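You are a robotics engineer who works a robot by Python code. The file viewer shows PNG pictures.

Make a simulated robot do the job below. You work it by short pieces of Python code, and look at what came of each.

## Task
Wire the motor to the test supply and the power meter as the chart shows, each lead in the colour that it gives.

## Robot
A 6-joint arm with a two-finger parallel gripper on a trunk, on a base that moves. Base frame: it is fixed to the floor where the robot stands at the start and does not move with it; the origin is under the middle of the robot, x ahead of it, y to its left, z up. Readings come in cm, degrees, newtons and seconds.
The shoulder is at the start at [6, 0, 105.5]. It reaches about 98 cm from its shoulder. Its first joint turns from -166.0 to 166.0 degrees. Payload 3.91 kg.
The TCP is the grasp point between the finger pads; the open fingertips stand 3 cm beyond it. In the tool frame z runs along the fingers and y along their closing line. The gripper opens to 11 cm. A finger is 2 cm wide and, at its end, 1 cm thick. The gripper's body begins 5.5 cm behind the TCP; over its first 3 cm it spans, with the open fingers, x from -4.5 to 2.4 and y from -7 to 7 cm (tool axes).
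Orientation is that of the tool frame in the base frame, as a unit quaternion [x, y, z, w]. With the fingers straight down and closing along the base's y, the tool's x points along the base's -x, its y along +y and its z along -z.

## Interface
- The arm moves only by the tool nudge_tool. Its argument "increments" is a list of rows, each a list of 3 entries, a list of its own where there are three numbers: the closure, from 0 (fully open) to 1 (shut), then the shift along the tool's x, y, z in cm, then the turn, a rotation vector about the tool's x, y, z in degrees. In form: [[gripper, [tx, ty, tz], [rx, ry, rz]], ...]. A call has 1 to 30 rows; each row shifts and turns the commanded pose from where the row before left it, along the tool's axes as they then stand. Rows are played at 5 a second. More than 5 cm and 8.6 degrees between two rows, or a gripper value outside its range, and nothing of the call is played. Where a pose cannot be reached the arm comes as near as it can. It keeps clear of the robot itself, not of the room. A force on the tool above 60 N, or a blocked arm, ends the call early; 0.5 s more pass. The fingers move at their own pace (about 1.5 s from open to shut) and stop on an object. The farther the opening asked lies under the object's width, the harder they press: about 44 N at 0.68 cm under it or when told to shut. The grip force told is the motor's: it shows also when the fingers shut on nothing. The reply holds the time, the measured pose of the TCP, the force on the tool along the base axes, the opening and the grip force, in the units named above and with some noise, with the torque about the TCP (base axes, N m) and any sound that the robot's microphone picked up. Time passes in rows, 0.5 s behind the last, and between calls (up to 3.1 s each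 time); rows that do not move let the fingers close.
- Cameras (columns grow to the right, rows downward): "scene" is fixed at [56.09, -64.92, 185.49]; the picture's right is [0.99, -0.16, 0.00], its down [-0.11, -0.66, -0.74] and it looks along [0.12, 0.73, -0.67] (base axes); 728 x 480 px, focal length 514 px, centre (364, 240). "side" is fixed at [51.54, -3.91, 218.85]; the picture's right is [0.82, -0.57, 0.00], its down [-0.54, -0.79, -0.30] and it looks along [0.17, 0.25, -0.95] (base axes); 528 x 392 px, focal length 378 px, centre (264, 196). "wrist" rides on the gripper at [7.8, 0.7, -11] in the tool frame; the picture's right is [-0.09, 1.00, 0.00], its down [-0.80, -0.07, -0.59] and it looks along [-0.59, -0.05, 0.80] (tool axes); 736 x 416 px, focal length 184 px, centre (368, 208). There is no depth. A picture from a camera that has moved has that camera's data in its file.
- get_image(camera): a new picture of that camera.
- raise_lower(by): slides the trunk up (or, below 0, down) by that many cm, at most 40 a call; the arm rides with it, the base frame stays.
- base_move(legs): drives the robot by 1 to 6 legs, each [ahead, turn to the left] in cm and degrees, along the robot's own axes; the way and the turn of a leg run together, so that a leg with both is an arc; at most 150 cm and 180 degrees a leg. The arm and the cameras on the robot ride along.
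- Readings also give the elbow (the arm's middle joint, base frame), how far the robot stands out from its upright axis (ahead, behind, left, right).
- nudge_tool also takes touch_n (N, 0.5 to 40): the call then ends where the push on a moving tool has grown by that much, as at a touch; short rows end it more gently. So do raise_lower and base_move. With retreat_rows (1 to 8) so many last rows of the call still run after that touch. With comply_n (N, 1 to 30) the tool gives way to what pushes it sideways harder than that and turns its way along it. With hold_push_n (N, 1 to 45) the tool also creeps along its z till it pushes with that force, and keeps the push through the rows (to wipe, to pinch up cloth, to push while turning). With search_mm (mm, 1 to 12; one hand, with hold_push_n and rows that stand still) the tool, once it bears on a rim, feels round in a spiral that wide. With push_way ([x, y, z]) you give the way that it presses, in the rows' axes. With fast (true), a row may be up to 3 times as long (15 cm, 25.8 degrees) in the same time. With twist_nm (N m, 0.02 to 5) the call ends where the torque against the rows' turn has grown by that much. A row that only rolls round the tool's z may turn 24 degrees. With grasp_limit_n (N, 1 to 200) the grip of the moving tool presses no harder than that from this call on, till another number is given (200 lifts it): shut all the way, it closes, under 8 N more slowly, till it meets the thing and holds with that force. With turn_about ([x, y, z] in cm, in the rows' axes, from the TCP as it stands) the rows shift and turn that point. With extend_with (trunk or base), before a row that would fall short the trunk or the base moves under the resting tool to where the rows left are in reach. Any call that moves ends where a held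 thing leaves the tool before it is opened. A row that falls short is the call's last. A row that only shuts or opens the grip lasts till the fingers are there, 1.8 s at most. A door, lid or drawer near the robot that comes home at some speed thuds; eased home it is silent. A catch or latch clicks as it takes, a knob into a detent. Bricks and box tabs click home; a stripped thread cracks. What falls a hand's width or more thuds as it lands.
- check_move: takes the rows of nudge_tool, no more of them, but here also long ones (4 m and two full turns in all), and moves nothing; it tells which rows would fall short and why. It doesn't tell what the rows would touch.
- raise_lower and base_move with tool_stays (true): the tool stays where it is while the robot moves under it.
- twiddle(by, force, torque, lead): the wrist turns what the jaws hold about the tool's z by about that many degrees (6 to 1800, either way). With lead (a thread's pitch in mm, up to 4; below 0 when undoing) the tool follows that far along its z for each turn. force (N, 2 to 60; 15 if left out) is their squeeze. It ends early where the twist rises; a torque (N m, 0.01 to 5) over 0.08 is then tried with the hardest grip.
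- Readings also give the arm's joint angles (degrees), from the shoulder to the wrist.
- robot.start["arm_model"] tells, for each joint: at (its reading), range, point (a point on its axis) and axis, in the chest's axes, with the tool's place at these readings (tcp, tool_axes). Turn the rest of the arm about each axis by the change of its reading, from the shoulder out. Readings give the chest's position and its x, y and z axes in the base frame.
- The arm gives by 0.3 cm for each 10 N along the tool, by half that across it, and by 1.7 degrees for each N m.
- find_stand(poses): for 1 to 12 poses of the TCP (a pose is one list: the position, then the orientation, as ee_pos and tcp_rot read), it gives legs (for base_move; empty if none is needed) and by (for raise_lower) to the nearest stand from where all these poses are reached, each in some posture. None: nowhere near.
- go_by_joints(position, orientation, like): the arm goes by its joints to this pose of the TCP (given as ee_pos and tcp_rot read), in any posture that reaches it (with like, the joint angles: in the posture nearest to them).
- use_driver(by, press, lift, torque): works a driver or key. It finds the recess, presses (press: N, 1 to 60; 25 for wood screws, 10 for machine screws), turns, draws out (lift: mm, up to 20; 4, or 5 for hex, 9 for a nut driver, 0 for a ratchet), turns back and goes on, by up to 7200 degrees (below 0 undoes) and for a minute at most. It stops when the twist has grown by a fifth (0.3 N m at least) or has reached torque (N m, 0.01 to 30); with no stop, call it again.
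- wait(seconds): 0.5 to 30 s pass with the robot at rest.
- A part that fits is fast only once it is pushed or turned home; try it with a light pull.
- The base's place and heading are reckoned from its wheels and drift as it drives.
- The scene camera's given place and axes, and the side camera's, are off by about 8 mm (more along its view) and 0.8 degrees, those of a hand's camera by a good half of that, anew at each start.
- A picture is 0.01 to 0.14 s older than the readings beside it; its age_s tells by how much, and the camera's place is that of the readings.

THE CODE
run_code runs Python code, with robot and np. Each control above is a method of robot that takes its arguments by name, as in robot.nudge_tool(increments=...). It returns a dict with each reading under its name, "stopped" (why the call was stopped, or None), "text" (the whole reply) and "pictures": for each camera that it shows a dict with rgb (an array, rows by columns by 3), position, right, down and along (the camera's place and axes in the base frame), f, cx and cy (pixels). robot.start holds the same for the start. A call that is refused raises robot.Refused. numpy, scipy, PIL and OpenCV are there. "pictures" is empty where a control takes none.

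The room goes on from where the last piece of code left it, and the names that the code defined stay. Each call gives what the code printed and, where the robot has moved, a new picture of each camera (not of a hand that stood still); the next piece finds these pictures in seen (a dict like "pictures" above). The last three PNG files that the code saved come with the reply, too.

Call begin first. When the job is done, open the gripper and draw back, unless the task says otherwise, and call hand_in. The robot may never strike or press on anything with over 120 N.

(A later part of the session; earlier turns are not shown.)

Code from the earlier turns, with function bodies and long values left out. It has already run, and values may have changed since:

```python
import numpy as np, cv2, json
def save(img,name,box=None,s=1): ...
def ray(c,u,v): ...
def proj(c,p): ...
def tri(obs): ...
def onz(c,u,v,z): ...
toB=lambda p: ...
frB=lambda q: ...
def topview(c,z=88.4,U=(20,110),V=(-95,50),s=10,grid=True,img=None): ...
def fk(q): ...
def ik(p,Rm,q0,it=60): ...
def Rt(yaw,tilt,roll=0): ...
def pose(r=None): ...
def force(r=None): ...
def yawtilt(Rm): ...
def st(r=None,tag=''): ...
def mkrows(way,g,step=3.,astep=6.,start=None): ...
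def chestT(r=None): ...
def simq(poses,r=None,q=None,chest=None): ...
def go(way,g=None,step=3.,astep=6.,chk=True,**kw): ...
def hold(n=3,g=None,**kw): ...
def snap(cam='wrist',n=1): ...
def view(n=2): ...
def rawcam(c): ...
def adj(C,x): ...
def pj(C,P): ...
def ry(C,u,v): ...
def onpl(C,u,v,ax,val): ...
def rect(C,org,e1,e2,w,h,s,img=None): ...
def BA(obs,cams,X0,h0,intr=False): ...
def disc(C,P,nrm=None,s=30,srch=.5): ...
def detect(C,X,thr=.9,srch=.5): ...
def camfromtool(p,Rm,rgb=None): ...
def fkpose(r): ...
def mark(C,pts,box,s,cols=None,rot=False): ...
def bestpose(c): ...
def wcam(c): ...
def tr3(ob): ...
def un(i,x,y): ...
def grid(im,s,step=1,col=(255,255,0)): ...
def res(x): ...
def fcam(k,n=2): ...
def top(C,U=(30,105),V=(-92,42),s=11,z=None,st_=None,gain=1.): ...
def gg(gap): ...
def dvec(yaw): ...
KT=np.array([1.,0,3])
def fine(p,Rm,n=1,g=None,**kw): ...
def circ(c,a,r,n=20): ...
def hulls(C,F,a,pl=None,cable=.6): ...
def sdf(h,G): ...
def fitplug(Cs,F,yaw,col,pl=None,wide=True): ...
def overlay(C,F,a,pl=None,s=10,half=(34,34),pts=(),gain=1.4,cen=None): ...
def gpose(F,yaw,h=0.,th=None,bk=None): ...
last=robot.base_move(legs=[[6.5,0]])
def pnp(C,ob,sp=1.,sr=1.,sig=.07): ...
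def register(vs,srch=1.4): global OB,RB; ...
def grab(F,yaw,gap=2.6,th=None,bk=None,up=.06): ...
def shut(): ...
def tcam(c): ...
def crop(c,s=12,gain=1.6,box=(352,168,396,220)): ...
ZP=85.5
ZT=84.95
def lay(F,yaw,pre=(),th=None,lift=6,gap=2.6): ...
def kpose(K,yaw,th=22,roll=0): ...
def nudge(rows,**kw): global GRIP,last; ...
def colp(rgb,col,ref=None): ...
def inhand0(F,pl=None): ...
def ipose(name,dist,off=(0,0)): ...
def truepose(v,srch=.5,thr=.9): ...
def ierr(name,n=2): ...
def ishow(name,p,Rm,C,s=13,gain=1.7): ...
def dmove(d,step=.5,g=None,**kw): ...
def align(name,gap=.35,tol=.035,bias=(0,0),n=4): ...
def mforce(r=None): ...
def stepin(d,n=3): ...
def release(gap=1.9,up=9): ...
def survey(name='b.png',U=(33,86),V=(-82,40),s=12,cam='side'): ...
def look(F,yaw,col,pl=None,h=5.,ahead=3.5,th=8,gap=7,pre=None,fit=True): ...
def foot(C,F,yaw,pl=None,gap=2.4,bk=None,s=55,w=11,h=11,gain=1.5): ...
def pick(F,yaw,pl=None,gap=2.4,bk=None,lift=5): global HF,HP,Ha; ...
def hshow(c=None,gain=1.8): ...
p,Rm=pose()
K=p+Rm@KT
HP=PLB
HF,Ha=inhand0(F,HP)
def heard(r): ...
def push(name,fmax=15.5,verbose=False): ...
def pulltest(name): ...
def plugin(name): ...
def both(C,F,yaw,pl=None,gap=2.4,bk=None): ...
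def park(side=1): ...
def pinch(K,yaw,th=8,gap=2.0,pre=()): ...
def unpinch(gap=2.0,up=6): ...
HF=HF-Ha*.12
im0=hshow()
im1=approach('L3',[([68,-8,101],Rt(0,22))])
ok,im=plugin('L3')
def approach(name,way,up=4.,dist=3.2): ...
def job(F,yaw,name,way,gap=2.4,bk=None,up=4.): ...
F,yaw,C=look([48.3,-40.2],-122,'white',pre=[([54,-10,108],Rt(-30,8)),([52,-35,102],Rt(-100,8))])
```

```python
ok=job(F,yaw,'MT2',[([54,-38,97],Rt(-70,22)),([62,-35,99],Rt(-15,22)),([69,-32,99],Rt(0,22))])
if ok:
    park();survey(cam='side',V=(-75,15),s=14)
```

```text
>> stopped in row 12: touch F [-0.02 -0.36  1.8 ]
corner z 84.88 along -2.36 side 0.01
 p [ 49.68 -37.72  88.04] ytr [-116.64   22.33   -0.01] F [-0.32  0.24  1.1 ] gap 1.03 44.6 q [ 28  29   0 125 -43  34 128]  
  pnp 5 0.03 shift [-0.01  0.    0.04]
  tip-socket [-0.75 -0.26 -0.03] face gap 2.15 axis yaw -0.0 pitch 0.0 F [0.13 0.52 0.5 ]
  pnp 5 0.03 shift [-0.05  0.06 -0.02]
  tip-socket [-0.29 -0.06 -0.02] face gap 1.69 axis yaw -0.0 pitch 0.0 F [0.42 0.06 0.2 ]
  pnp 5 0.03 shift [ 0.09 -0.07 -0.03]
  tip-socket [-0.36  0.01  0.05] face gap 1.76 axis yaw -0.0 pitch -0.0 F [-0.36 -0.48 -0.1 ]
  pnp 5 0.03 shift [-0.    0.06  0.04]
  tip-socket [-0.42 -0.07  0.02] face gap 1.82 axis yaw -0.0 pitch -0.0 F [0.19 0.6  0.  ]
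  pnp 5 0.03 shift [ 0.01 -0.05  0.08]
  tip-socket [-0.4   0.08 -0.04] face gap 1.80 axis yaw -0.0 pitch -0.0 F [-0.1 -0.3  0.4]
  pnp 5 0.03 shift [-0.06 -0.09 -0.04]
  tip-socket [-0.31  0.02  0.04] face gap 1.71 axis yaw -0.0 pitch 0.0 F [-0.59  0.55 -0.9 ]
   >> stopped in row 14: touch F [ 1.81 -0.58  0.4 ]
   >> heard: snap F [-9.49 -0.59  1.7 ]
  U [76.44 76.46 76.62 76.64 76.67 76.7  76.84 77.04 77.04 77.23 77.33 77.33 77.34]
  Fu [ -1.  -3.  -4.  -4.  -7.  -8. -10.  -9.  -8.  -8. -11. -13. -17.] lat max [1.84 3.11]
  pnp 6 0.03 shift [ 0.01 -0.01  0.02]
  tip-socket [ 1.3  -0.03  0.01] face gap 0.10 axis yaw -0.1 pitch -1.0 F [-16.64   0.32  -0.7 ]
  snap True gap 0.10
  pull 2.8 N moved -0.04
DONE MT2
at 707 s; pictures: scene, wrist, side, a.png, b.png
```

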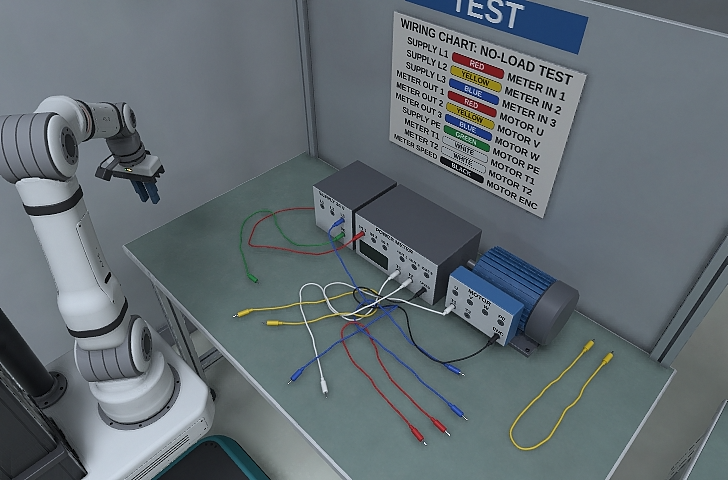

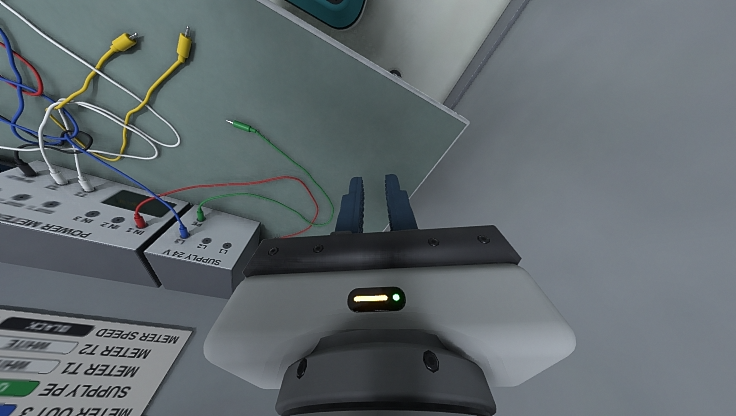

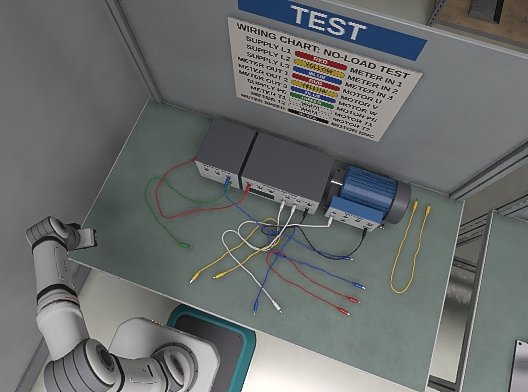

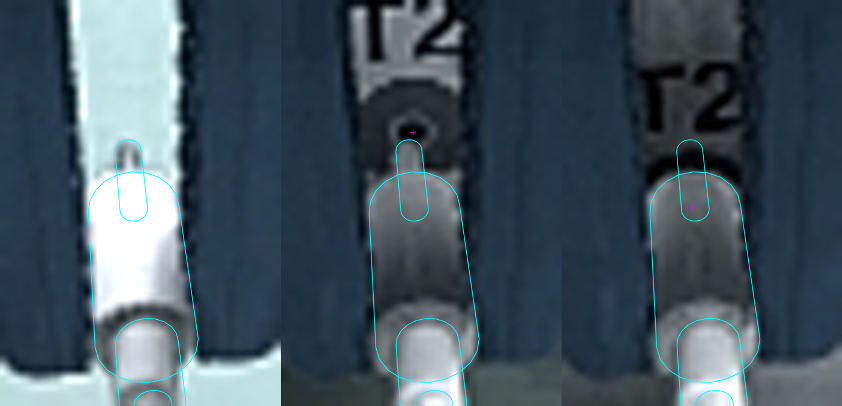

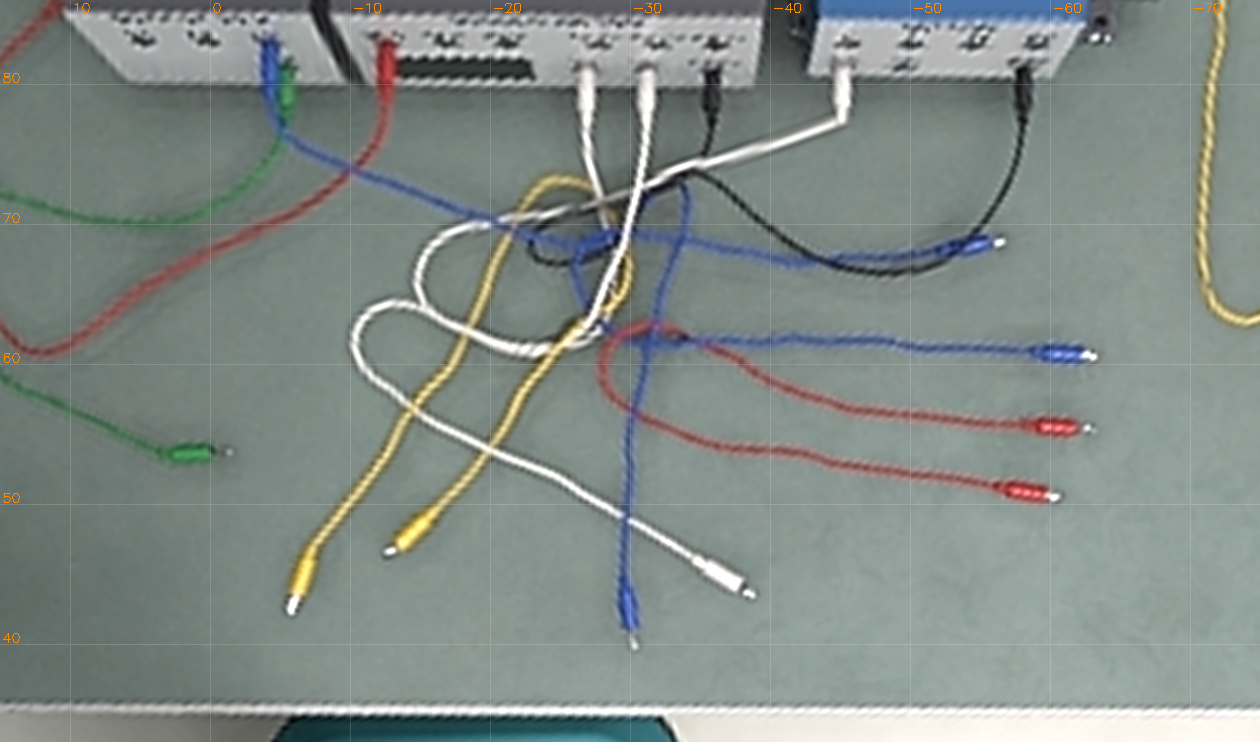

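```python
go([([54,-20,108],Rt(-20,8)),kpose([66,-57,97],-80,8)],gg(11));va=view(3);Ca=wcam(va)
go([kpose([70,-54,98],-10,8)]);vb=view(3);Cb=wcam(vb)
save(np.hstack([top(Ca,(58,80),(-64,-40),30,gain=1.5),top(Cb,(58,80),(-64,-40),30,gain=1.5)]),'b.png');print(Ca['o'],Cb['o'])
F,yaw,e=fitplug([Ca,Cb],[68.7,-55.5],-80,'blue');print(F,yaw,e)
```

```text
[ 64.58 -47.66 110.61] [ 60.66 -51.99 111.88]
[ 68.78 -55.57  85.5 ] -81.3414255741517 0.2948697393237779
at 717 s; pictures: scene, wrist, side, b.png
```

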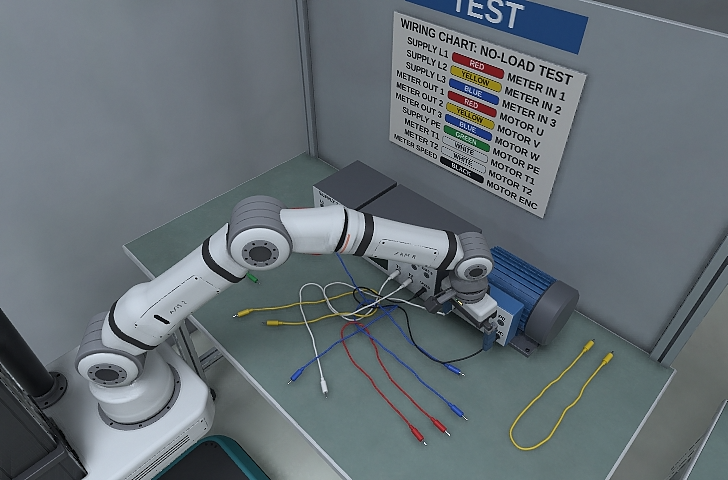

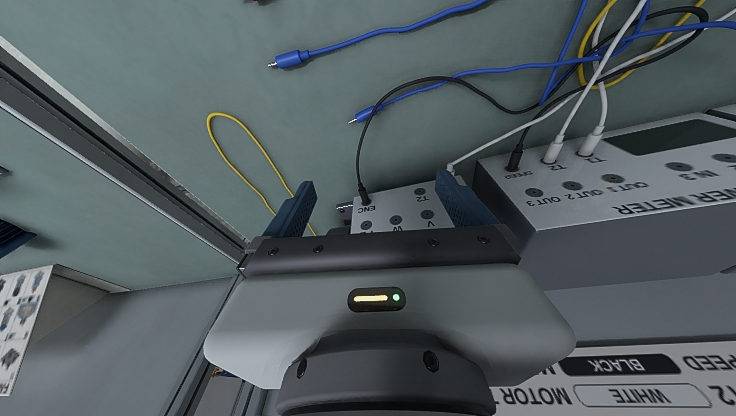

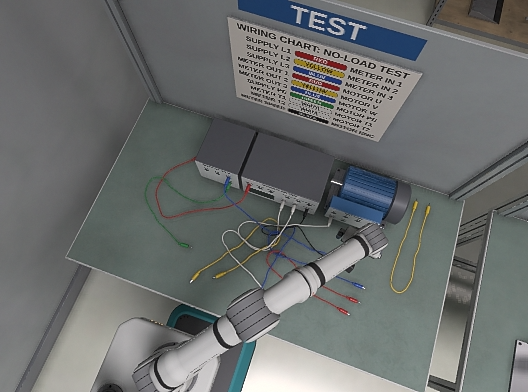

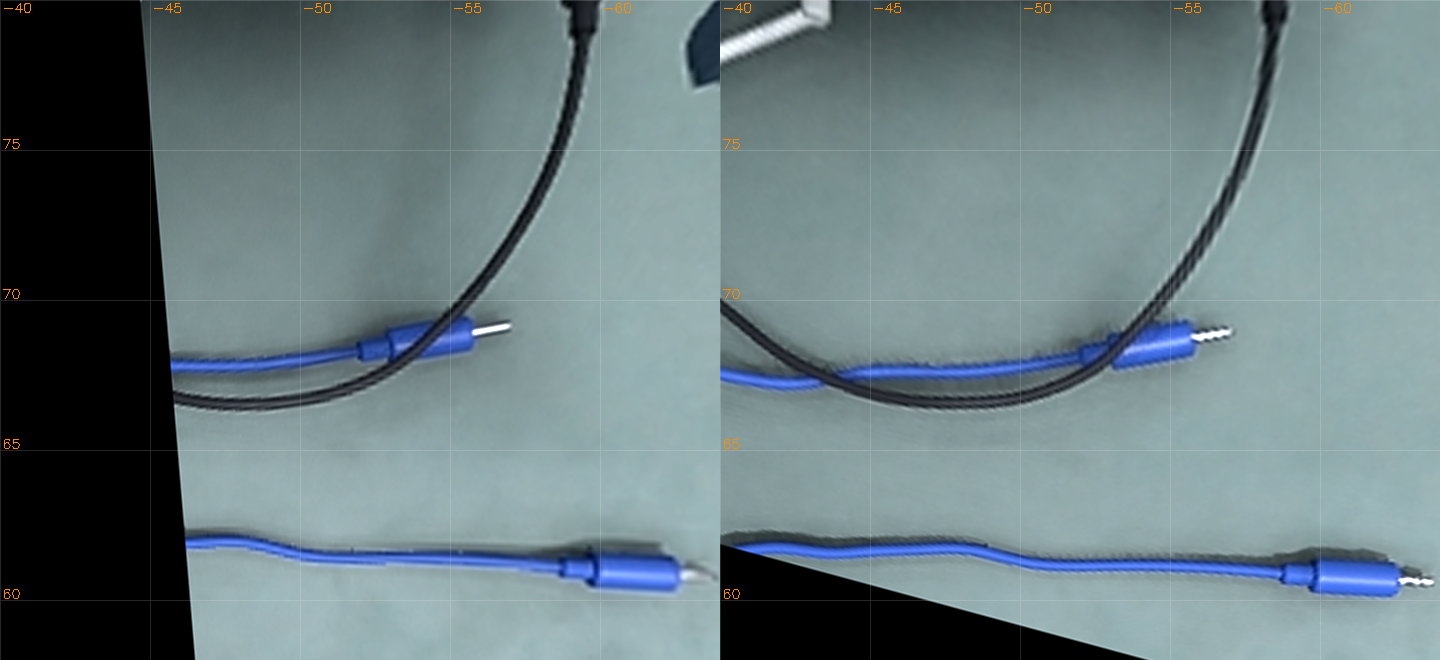

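```python
F=np.array([68.78,-55.6,ZP]);yaw=-81.3;d=dvec(yaw);yr=yaw+180
K0=F+d*3.2;K1=F-d*.45
go([kpose([66,-58,100],30,15),kpose([66,-61,98],yr,28),kpose([K0[0],K0[1],ZT+4],yr,28)],gg(2.2),step=2);hold(2);st()
go([kpose([K0[0],K0[1],ZT+1.4],yr,28)],step=1,touch_n=5);hold(1)
go([kpose([K0[0],K0[1],ZT-.6],yr,28)],step=.15,touch_n=2.5);hold(1)
p,Rm=pose();K=p+Rm@KT;print(K)
go([kpose([K1[0],K1[1],K[2]+.12],yr,28)],step=.4,touch_n=6);hold(1);st()
save(np.clip(np.rot90(snap(n=2)['rgb'],2)[170:290,280:440]*1.7,0,255).astype(np.uint8),'a.png',None,5)
```

```text
Traceback (most recent call last):
  File "code61", line 4, in <module>
    go([kpose([66,-58,100],30,15),kpose([66,-61,98],yr,28),kpose([K0[0],K0[1],ZT+4],yr,28)],gg(2.2),step=2);hold(2);st()
    ~~^^^^^^^^^^^^^^^^^^^^^^^^^^^^^^^^^^^^^^^^^^^^^^^^^^^^^^^^^^^^^^^^^^^^^^^^^^^^^^^^^^^^^^^^^^^^^^^^^^^^^
  File "code4", line 70, in go
    if bad: raise RuntimeError('unreachable rows %s q=%s'%(bad,qs[bad[0]]))
            ^^^^^^^^^^^^^^^^^^^^^^^^^^^^^^^^^^^^^^^^^^^^^^^^^^^^^^^^^^^^^^^
RuntimeError: unreachable rows [16, 17, 18, 19, 20, 21, 22, 23] q=[  49.91   67.8     0.     23.9    17.48  107.16 -133.58]
at 717 s; pictures: none, as the robot has not moved
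```

```python
th=-8.;Rm0=Rt(yaw,th);KF=np.array([-1.,0,3])
def fp(K,z,Rm=None):
    Rm=Rm0 if Rm is None else Rm;return np.array([K[0],K[1],z])-Rm@KF,Rm
K0=F+d*5.;K1=F+d*.7
go([kpose([67,-57,99],-50,3),fp(K0,ZT+10),fp(K0,ZT+4)],gg(2.1),step=2);hold(2);st()
go([fp(K0,ZT+1.4)],step=1,touch_n=5);hold(1)
go([fp(K0,ZT-.6)],step=.15,touch_n=2.5);hold(1)
p,Rm=pose();K=p+Rm@KF;print(K)
go([fp(K1,K[2]+.12)],step=.4,touch_n=6);hold(1);st()
save(np.clip(np.rot90(snap(n=2)['rgb'],2)[170:290,280:440]*1.7,0,255).astype(np.uint8),'a.png',None,5)
```

```text
p [ 69.68 -60.    91.93] ytr [-81.32  -8.17  -0.04] F [-0.42  0.44  0.3 ] gap 2.12 0.3 q [44 66  0 40  5 81 37]  
   >> stopped in row 12: touch F [0.24 0.32 0.7 ]
[ 69.43 -60.65  84.91]
   >> stopped in row 3: touch F [-0.12  0.34  1.3 ]
 p [ 69.35 -59.83  88.06] ytr [-81.36  -8.08   0.  ] F [ 0.24 -0.18  1.6 ] gap 2.12 0.7 q [44 67  0 43  5 76 37]
at 727 s; pictures: scene, wrist, side, a.png
```

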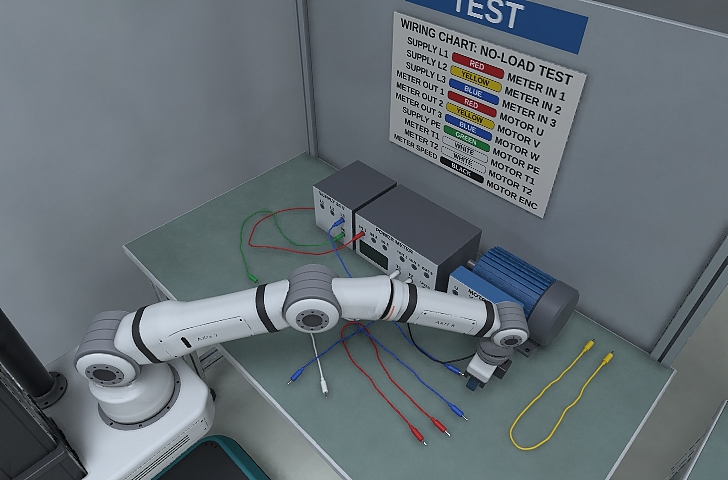

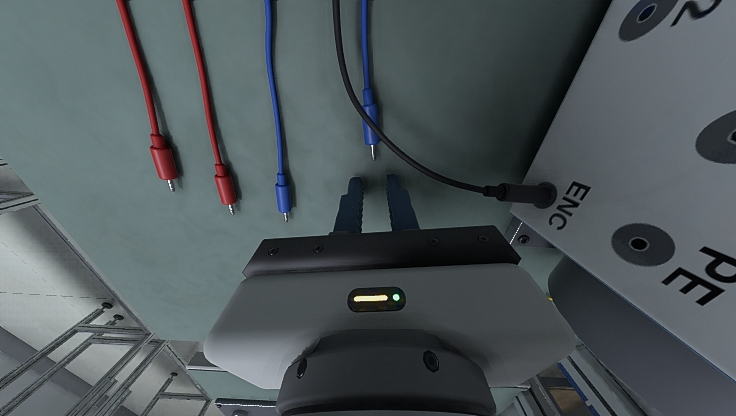

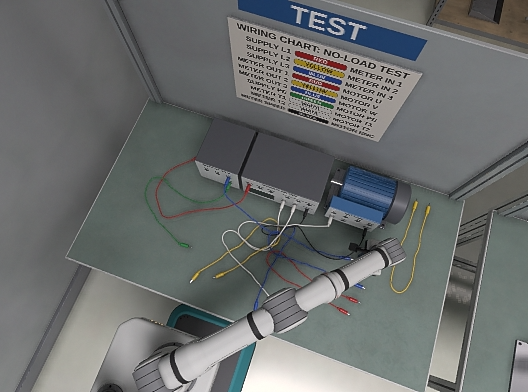

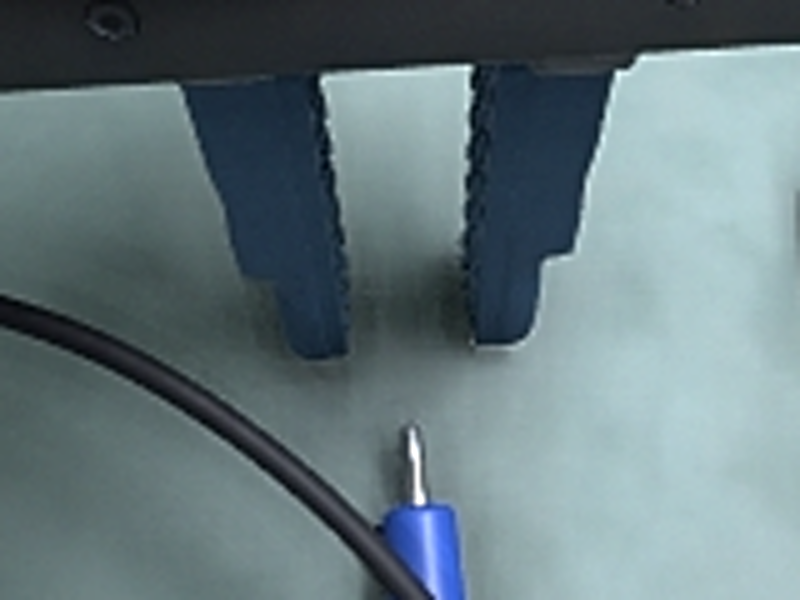

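```python
dmove([0,0,.25]);hold(1)
go([fp(K1,K[2]+.2)],step=.4,touch_n=6);hold(1);st();print(pose()[0]+pose()[1]@KF,K1)
im0=np.rot90(snap(n=2)['rgb'],2)[170:290,300:420]
shut();im1=np.rot90(snap(n=2)['rgb'],2)[170:290,300:420]
save(np.clip(np.hstack([im0,im1])*1.7,0,255).astype(np.uint8),'a.png',None,5)
```

```text
p [ 68.83 -55.82  88.16] ytr [-81.36  -8.08   0.  ] F [0.18 0.24 0.  ] gap 2.12 0.0 q [42 60  0 57  6 69 38]  
[ 68.91 -56.38  85.05] [ 68.89 -56.29  85.5 ]
 p [ 68.79 -55.63  88.38] ytr [-81.36  -8.08   0.  ] F [ 0.53 -0.63  0.2 ] gap 1.02 43.7 q [42 60  0 58  6 69 38]
at 733 s; pictures: scene, wrist, side, a.png
```

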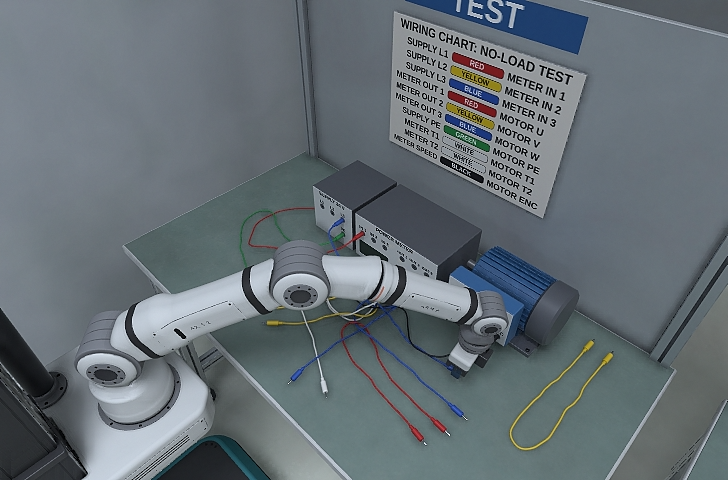

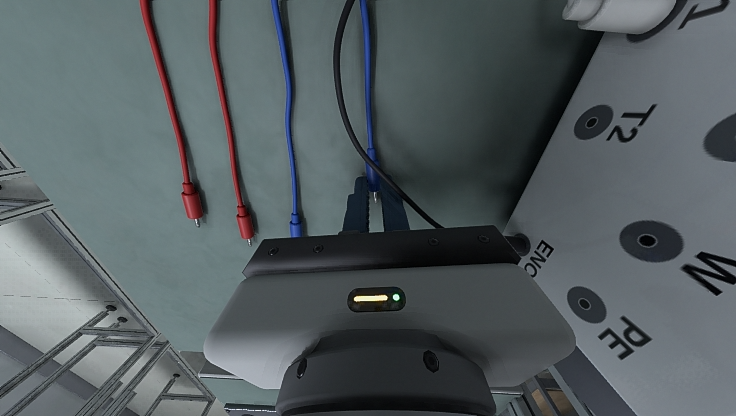

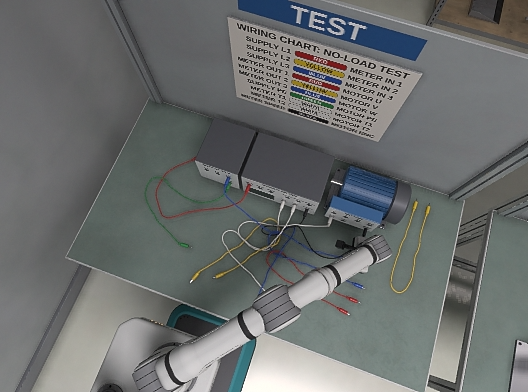

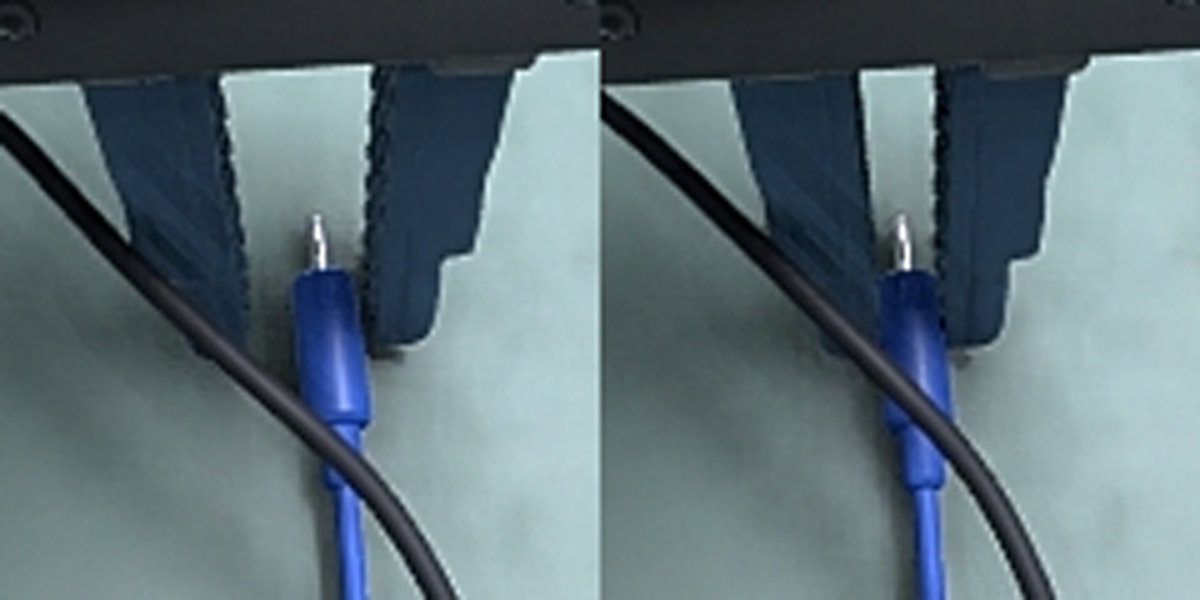

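```python
R1=Rt(-88,th)
go([fp(K1+[0,-1,0],K[2]+.7),fp([66,-63.2],K[2]+.7,R1)],step=.7,touch_n=8);hold(1)
go([fp([66,-63.2],K[2]+.25,R1)],step=.2,touch_n=4);st()
hold(2,gg(2.2));hold(2);dmove([0,0,7],step=1.5)
F,yaw,C=look([66,-62.5],-88,'blue',ahead=-1,th=15,h=8);robot.wait(seconds=2)
v=view();C=wcam(v);F,yaw,e=fitplug(C,F,yaw,'blue');print(F,yaw,e);save(both(C,F,yaw),'c.png',None,.8)
save(top(C,(54,80),(-72,-46),24,gain=1.5),'b.png')
```

```text
p [ 65.96 -62.72  88.34] ytr [-87.85  -7.79   0.06] F [0.49 1.   0.1 ] gap 1.02 44.5 q [48 65  0 47  5 74 39]  
plug [ 65.99 -60.81  85.5 ] -90.6 0.137
[ 65.99 -60.81  85.5 ] -90.57885964631353 0.1407232885148666
at 745 s; pictures: scene, wrist, side, c.png, b.png
```

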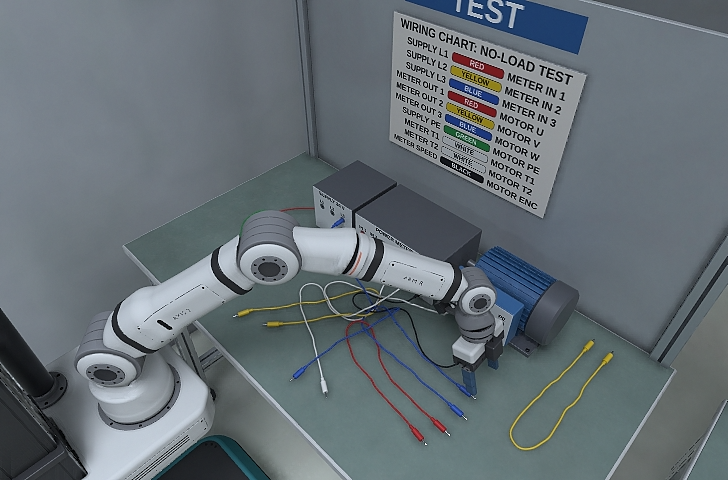

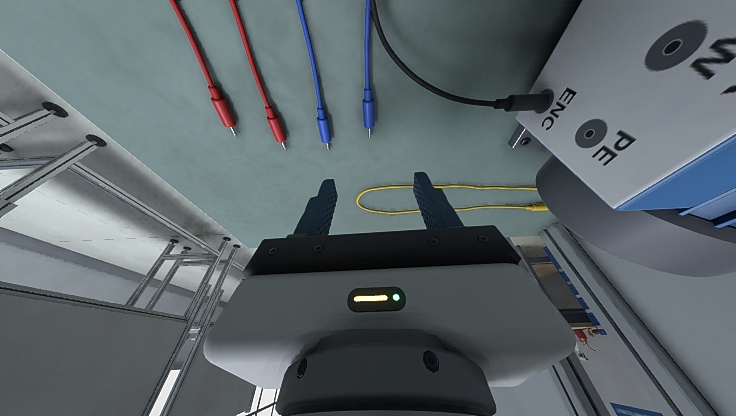

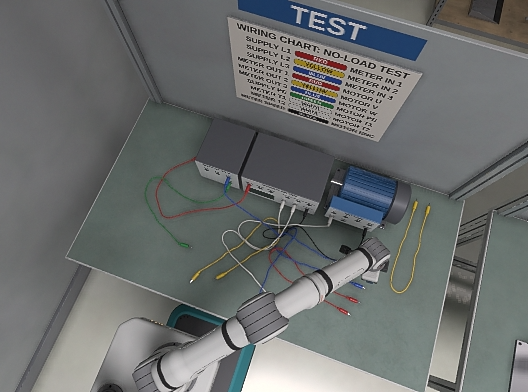

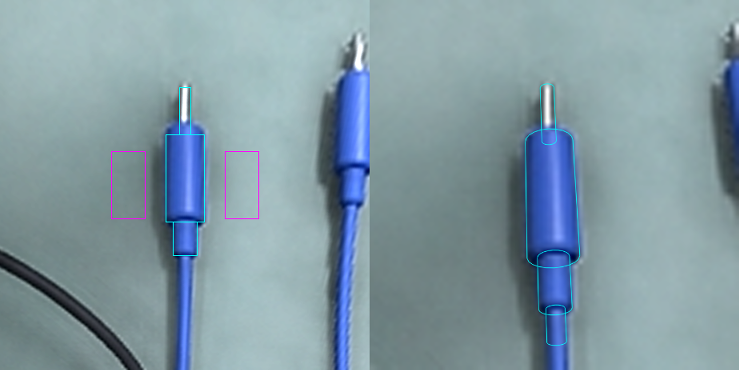

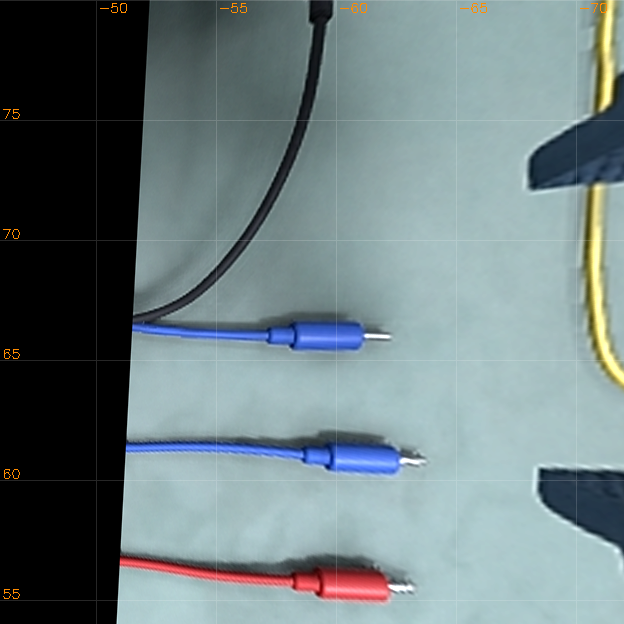

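```python
F,yaw,C=look([44.4,-37.7],-122,'white',pre=[([54,-48,102],Rt(-100,8))]);save(both(C,F,yaw),'c.png',None,.6)
ok=job(F,yaw,'T2',[([51,-39,97],Rt(-75,22)),([61,-45,99],Rt(-20,22)),([69,-49,99],Rt(0,22))])
if ok:
    park();survey(cam='side',V=(-75,15),s=14)
```

```text
plug [ 44.31 -37.89  85.5 ] -121.8 0.255
   >> stopped in row 12: touch F [-0.46 -0.28  0.5 ]
corner z 84.90 along -2.44 side 0.06
 p [ 45.57 -35.68  88.09] ytr [-122.03   21.77   -0.08] F [-0.74  0.17  0.3 ] gap 1.02 43.7 q [ 28  26   0 132 -43  32 134]  
  pnp 3 0.01 shift [ 0.02 -0.12  0.13]
  tip-socket [-1.16 -0.03  0.04] face gap 2.56 axis yaw -0.0 pitch -0.2 F [-0.16  0.12  0.5 ]
  pnp 4 0.01 shift [ 0.06  0.12 -0.03]
  tip-socket [-0.48  0.09  0.  ] face gap 1.88 axis yaw -0.0 pitch -0.2 F [0.23 0.82 0.  ]
  pnp 4 0.01 shift [0.07 0.   0.06]
  tip-socket [-0.36 -0.03 -0.03] face gap 1.76 axis yaw -0.1 pitch -0.2 F [ 0.16  0.38 -0.2 ]
  pnp 4 0.01 shift [0.08 0.01 0.06]
  tip-socket [-0.36 -0.02 -0.03] face gap 1.76 axis yaw -0.1 pitch -0.2 F [0.76 0.19 0.2 ]
   >> stopped in row 14: touch F [ 1.31  0.77 -0.3 ]
   >> heard: snap F [-7.98  1.64  1.  ]
  U [76.55 76.59 76.65 76.71 76.79 76.85 76.77 76.81 77.13 77.13 77.25 77.33 77.34 77.34 77.35]
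  Fu [ -2.  -3.  -3.  -4.  -5.  -7.  -8.  -9.  -9.  -8.  -8. -10. -12. -13. -17.] lat max [2.7 2.3]
  pnp 3 0.01 shift [ 0.07  0.07 -0.03]
  tip-socket [ 1.48 -0.03 -0.01] face gap -0.08 axis yaw 0.1 pitch -1.3 F [-16.43   0.78  -0.3 ]
  snap True gap -0.08
  pull 5.1 N moved -0.06
DONE T2
at 806 s; pictures: scene, wrist, side, c.png, a.png, b.png
```

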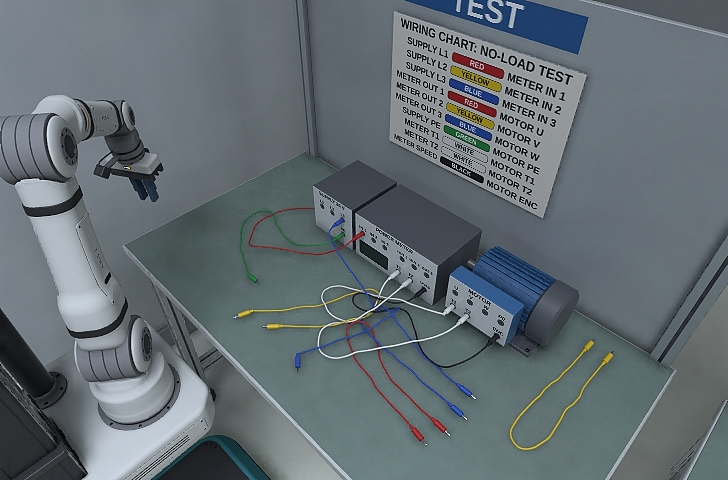

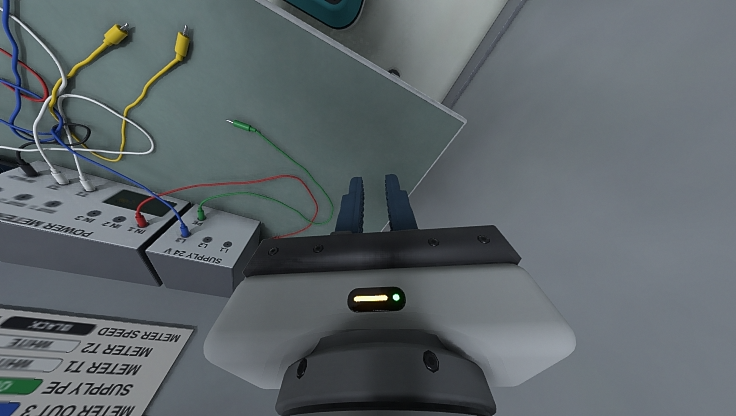

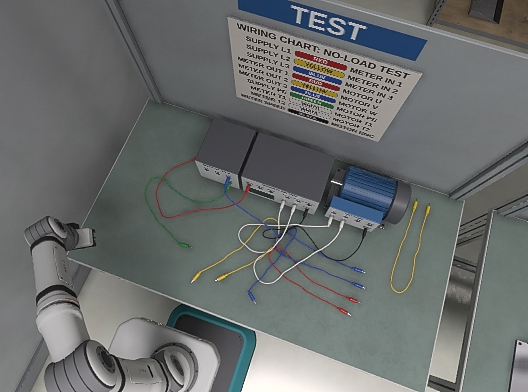

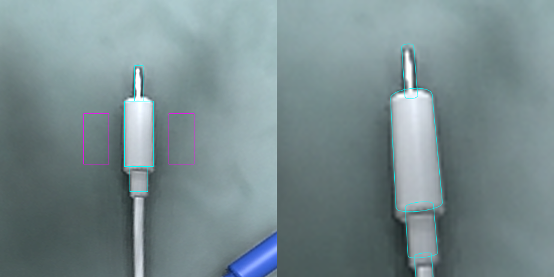

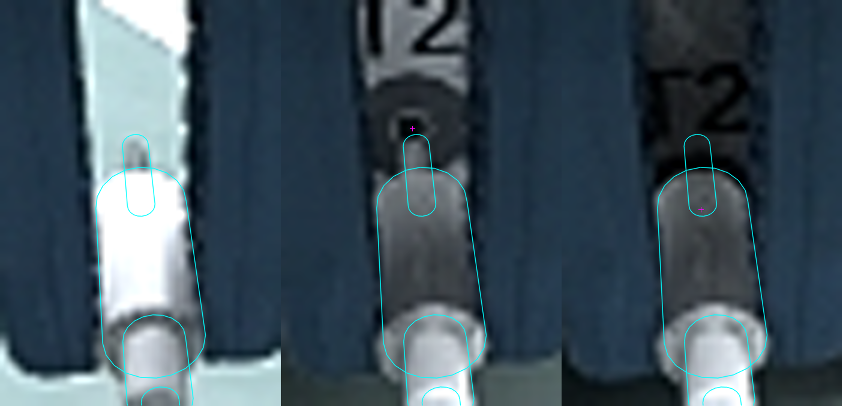

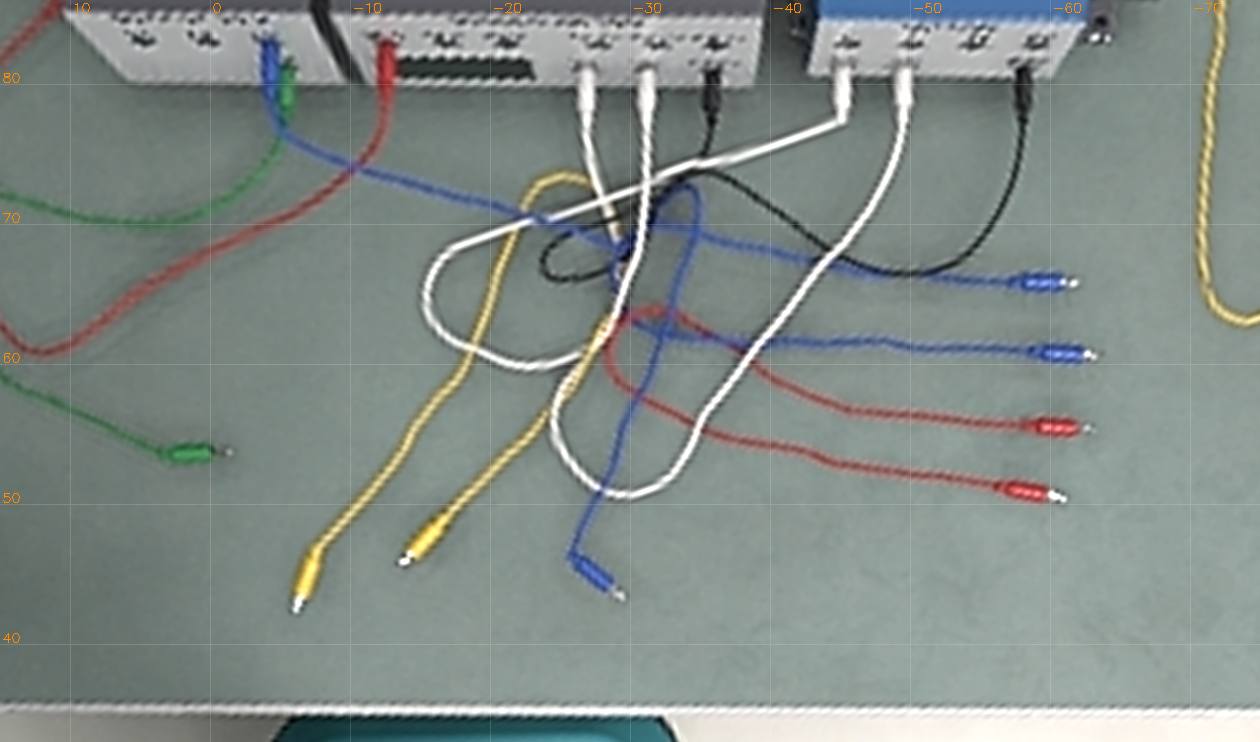

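```python
F,yaw,C=look([65.8,-60.8],-90,'blue',ahead=-1,th=15,h=8,pre=[([54,-20,108],Rt(-20,8)),([60,-52,103],Rt(-75,12))]);save(both(C,F,yaw),'c.png',None,.6)
ok=job(F,yaw,'W',[([66,-56,97],Rt(-60,22)),([68,-54,100],Rt(-20,22)),([71,-53,101],Rt(0,22))],up=3)
if ok:
    park();survey(cam='side',V=(-75,15),s=14)
```

```text
plug [ 66.04 -60.76  85.5 ] -90.8 0.128
   >> stopped in row 13: touch F [0.02 0.36 0.8 ]
corner z 84.96 along -2.47 side 0.04
 p [ 66.11 -58.09  88.12] ytr [-91.11  22.06   0.01] F [-0.47 -1.14  0.9 ] gap 1.01 43.4 q [ 38  50   0  80 -28  40  74]  
  pnp 6 0.02 shift [-0.08 -0.09  0.12]
  tip-socket [-0.97 -0.26  0.28] face gap 2.37 axis yaw -0.3 pitch 0.0 F [-0.54 -0.23 -0.2 ]
  pnp 7 0.02 shift [ 0.1  -0.04  0.12]
  tip-socket [-0.33 -0.01  0.02] face gap 1.73 axis yaw -0.3 pitch -0.1 F [ 0.64 -0.47  0.6 ]
  pnp 7 0.02 shift [ 0.1  -0.03  0.12]
  tip-socket [-0.33 -0.01  0.03] face gap 1.73 axis yaw -0.3 pitch -0.1 F [ 0.54 -0.27 -0.8 ]
   >> stopped in row 13: touch F [-0.91  0.79  0.  ]
   >> heard: snap F [-7.47  1.15 -0.1 ]
  U [76.1  76.27 76.32 76.47 76.47 76.59 76.63 76.64 76.69 76.84 76.97 77.04 77.04 77.18]
  Fu [ -2.  -2.  -3.  -3.  -4.  -7.  -8.  -9. -11.  -8.  -8. -11. -12. -17.] lat max [2.34 1.21]
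  pnp 7 0.02 shift [-0.08 -0.05 -0.02]
  tip-socket [ 1.24 -0.05 -0.01] face gap 0.16 axis yaw -0.2 pitch -0.9 F [-17.08   2.25  -0.2 ]
  snap True gap 0.16
  pull 2.8 N moved -0.14
DONE W
at 866 s; pictures: scene, wrist, side, c.png, a.png, b.png
```

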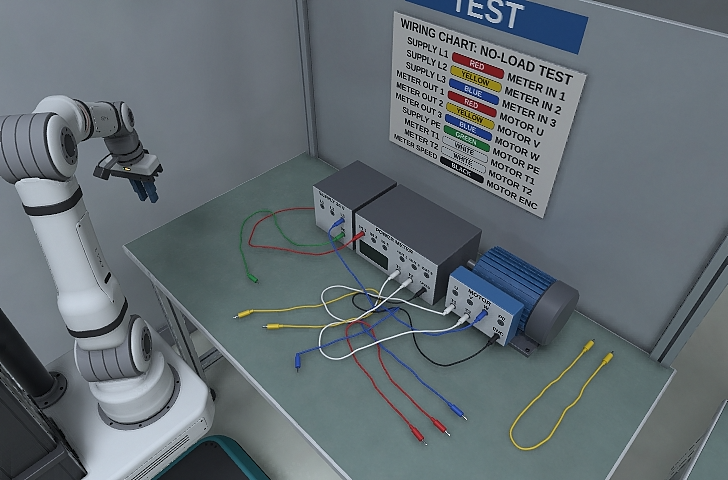

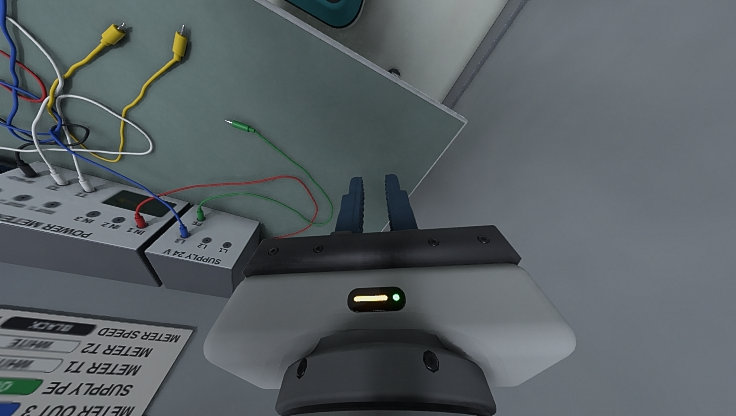

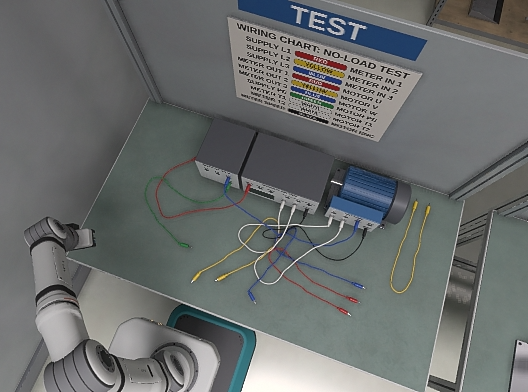

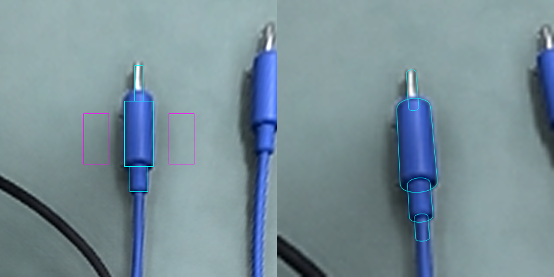

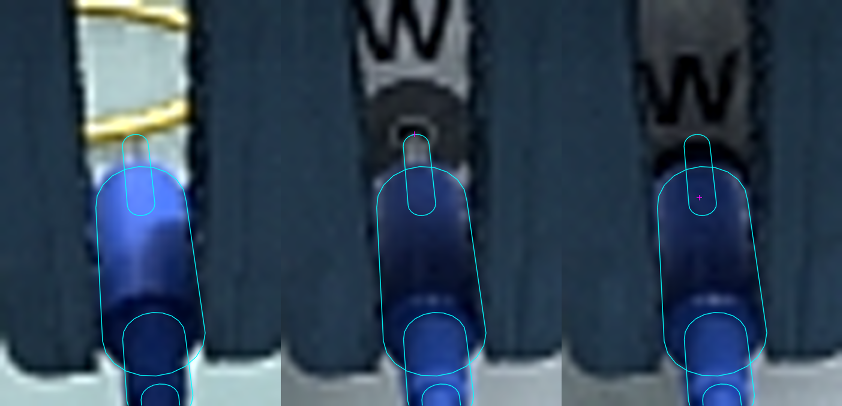

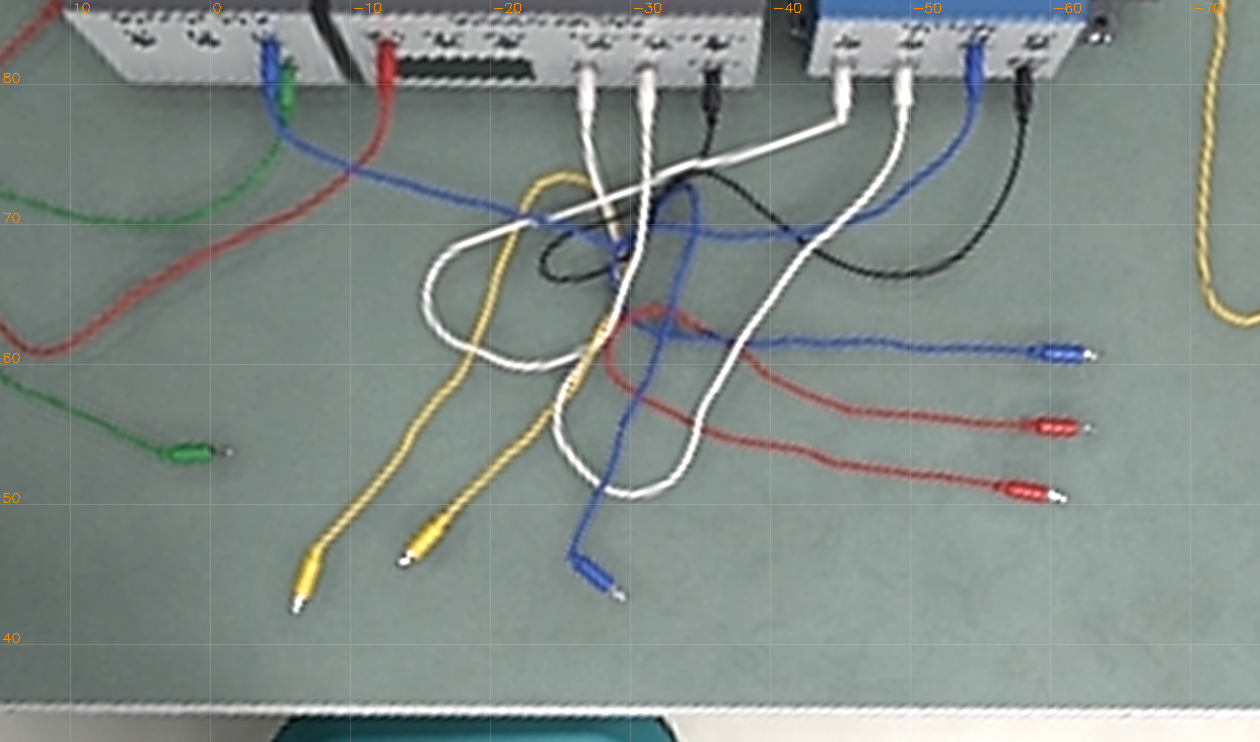

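```python
F,yaw,C=look([44.2,-28.6],-135,'blue',ahead=1,th=12,pre=[([54,-15,108],Rt(-30,8)),([50,-28,102],Rt(-110,10))]);save(both(C,F,yaw),'c.png',None,.6)
ok=job(F,yaw,'IN3',[([51,-27,97],Rt(-90,22)),([60,-25,100],Rt(-25,22)),([68,-22,101],Rt(0,22))],up=3)
if ok:
    park();survey(cam='side',V=(-75,15),s=14)
```

```text
plug [ 44.31 -28.52  85.5 ] -129.8 0.249
   >> stopped in row 12: touch F [0.69 0.61 0.1 ]
corner z 84.89 along -2.45 side -0.00
 p [ 46.03 -26.49  88.05] ytr [-129.9    22.28   -0.2 ] F [-0.4  0.3  0.2] gap 1.02 44.0 q [ 15  24   0 135 -35  36 147]  
  pnp 7 0.02 shift [-0.02 -0.02  0.08]
  tip-socket [-1.02  0.03 -0.19] face gap 2.42 axis yaw 0.2 pitch -0.0 F [-1.05  0.77 -0.3 ]
  pnp 8 0.03 shift [0.04 0.13 0.08]
  tip-socket [-0.3  -0.05  0.04] face gap 1.70 axis yaw 0.2 pitch -0.1 F [-0.68 -0.25 -0.6 ]
  pnp 8 0.03 shift [ 0.   -0.05  0.  ]
  tip-socket [-0.34 -0.03 -0.06] face gap 1.74 axis yaw 0.2 pitch -0.1 F [-0.76  0.31 -0.2 ]
  pnp 8 0.03 shift [ 0.06 -0.01  0.1 ]
  tip-socket [-0.33 -0.03  0.01] face gap 1.73 axis yaw 0.2 pitch -0.0 F [ 0.58  0.45 -0.4 ]
  pnp 8 0.03 shift [ 0.06 -0.01  0.1 ]
  tip-socket [-0.33 -0.03  0.  ] face gap 1.73 axis yaw 0.2 pitch -0.0 F [-0.34  0.38 -0.2 ]
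   >> stopped in row 8: touch F [ 0.38  0.34 -0.5 ]
   >> heard: snap F [-9.29 -1.49  0.5 ]
  U [76.05 76.08 76.25 76.42 76.48 76.53 76.66 76.69 76.7  76.74 76.88 76.92 77.02 77.25 77.24 77.24 77.24]
  Fu [ -0.  -2.  -3.  -3.  -3.  -4.  -6.  -7.  -8. -10. -12. -13. -10. -10. -13. -15. -17.] lat max [1.51 2.03]
  pnp 8 0.05 shift [ 0.07 -0.06 -0.01]
  tip-socket [ 1.3  -0.04  0.04] face gap 0.10 axis yaw 0.2 pitch -0.9 F [-16.99   0.69   0.1 ]
  snap True gap 0.10
  pull 3.2 N moved -0.01
DONE IN3
at 932 s; pictures: scene, wrist, side, c.png, a.png, b.png
```

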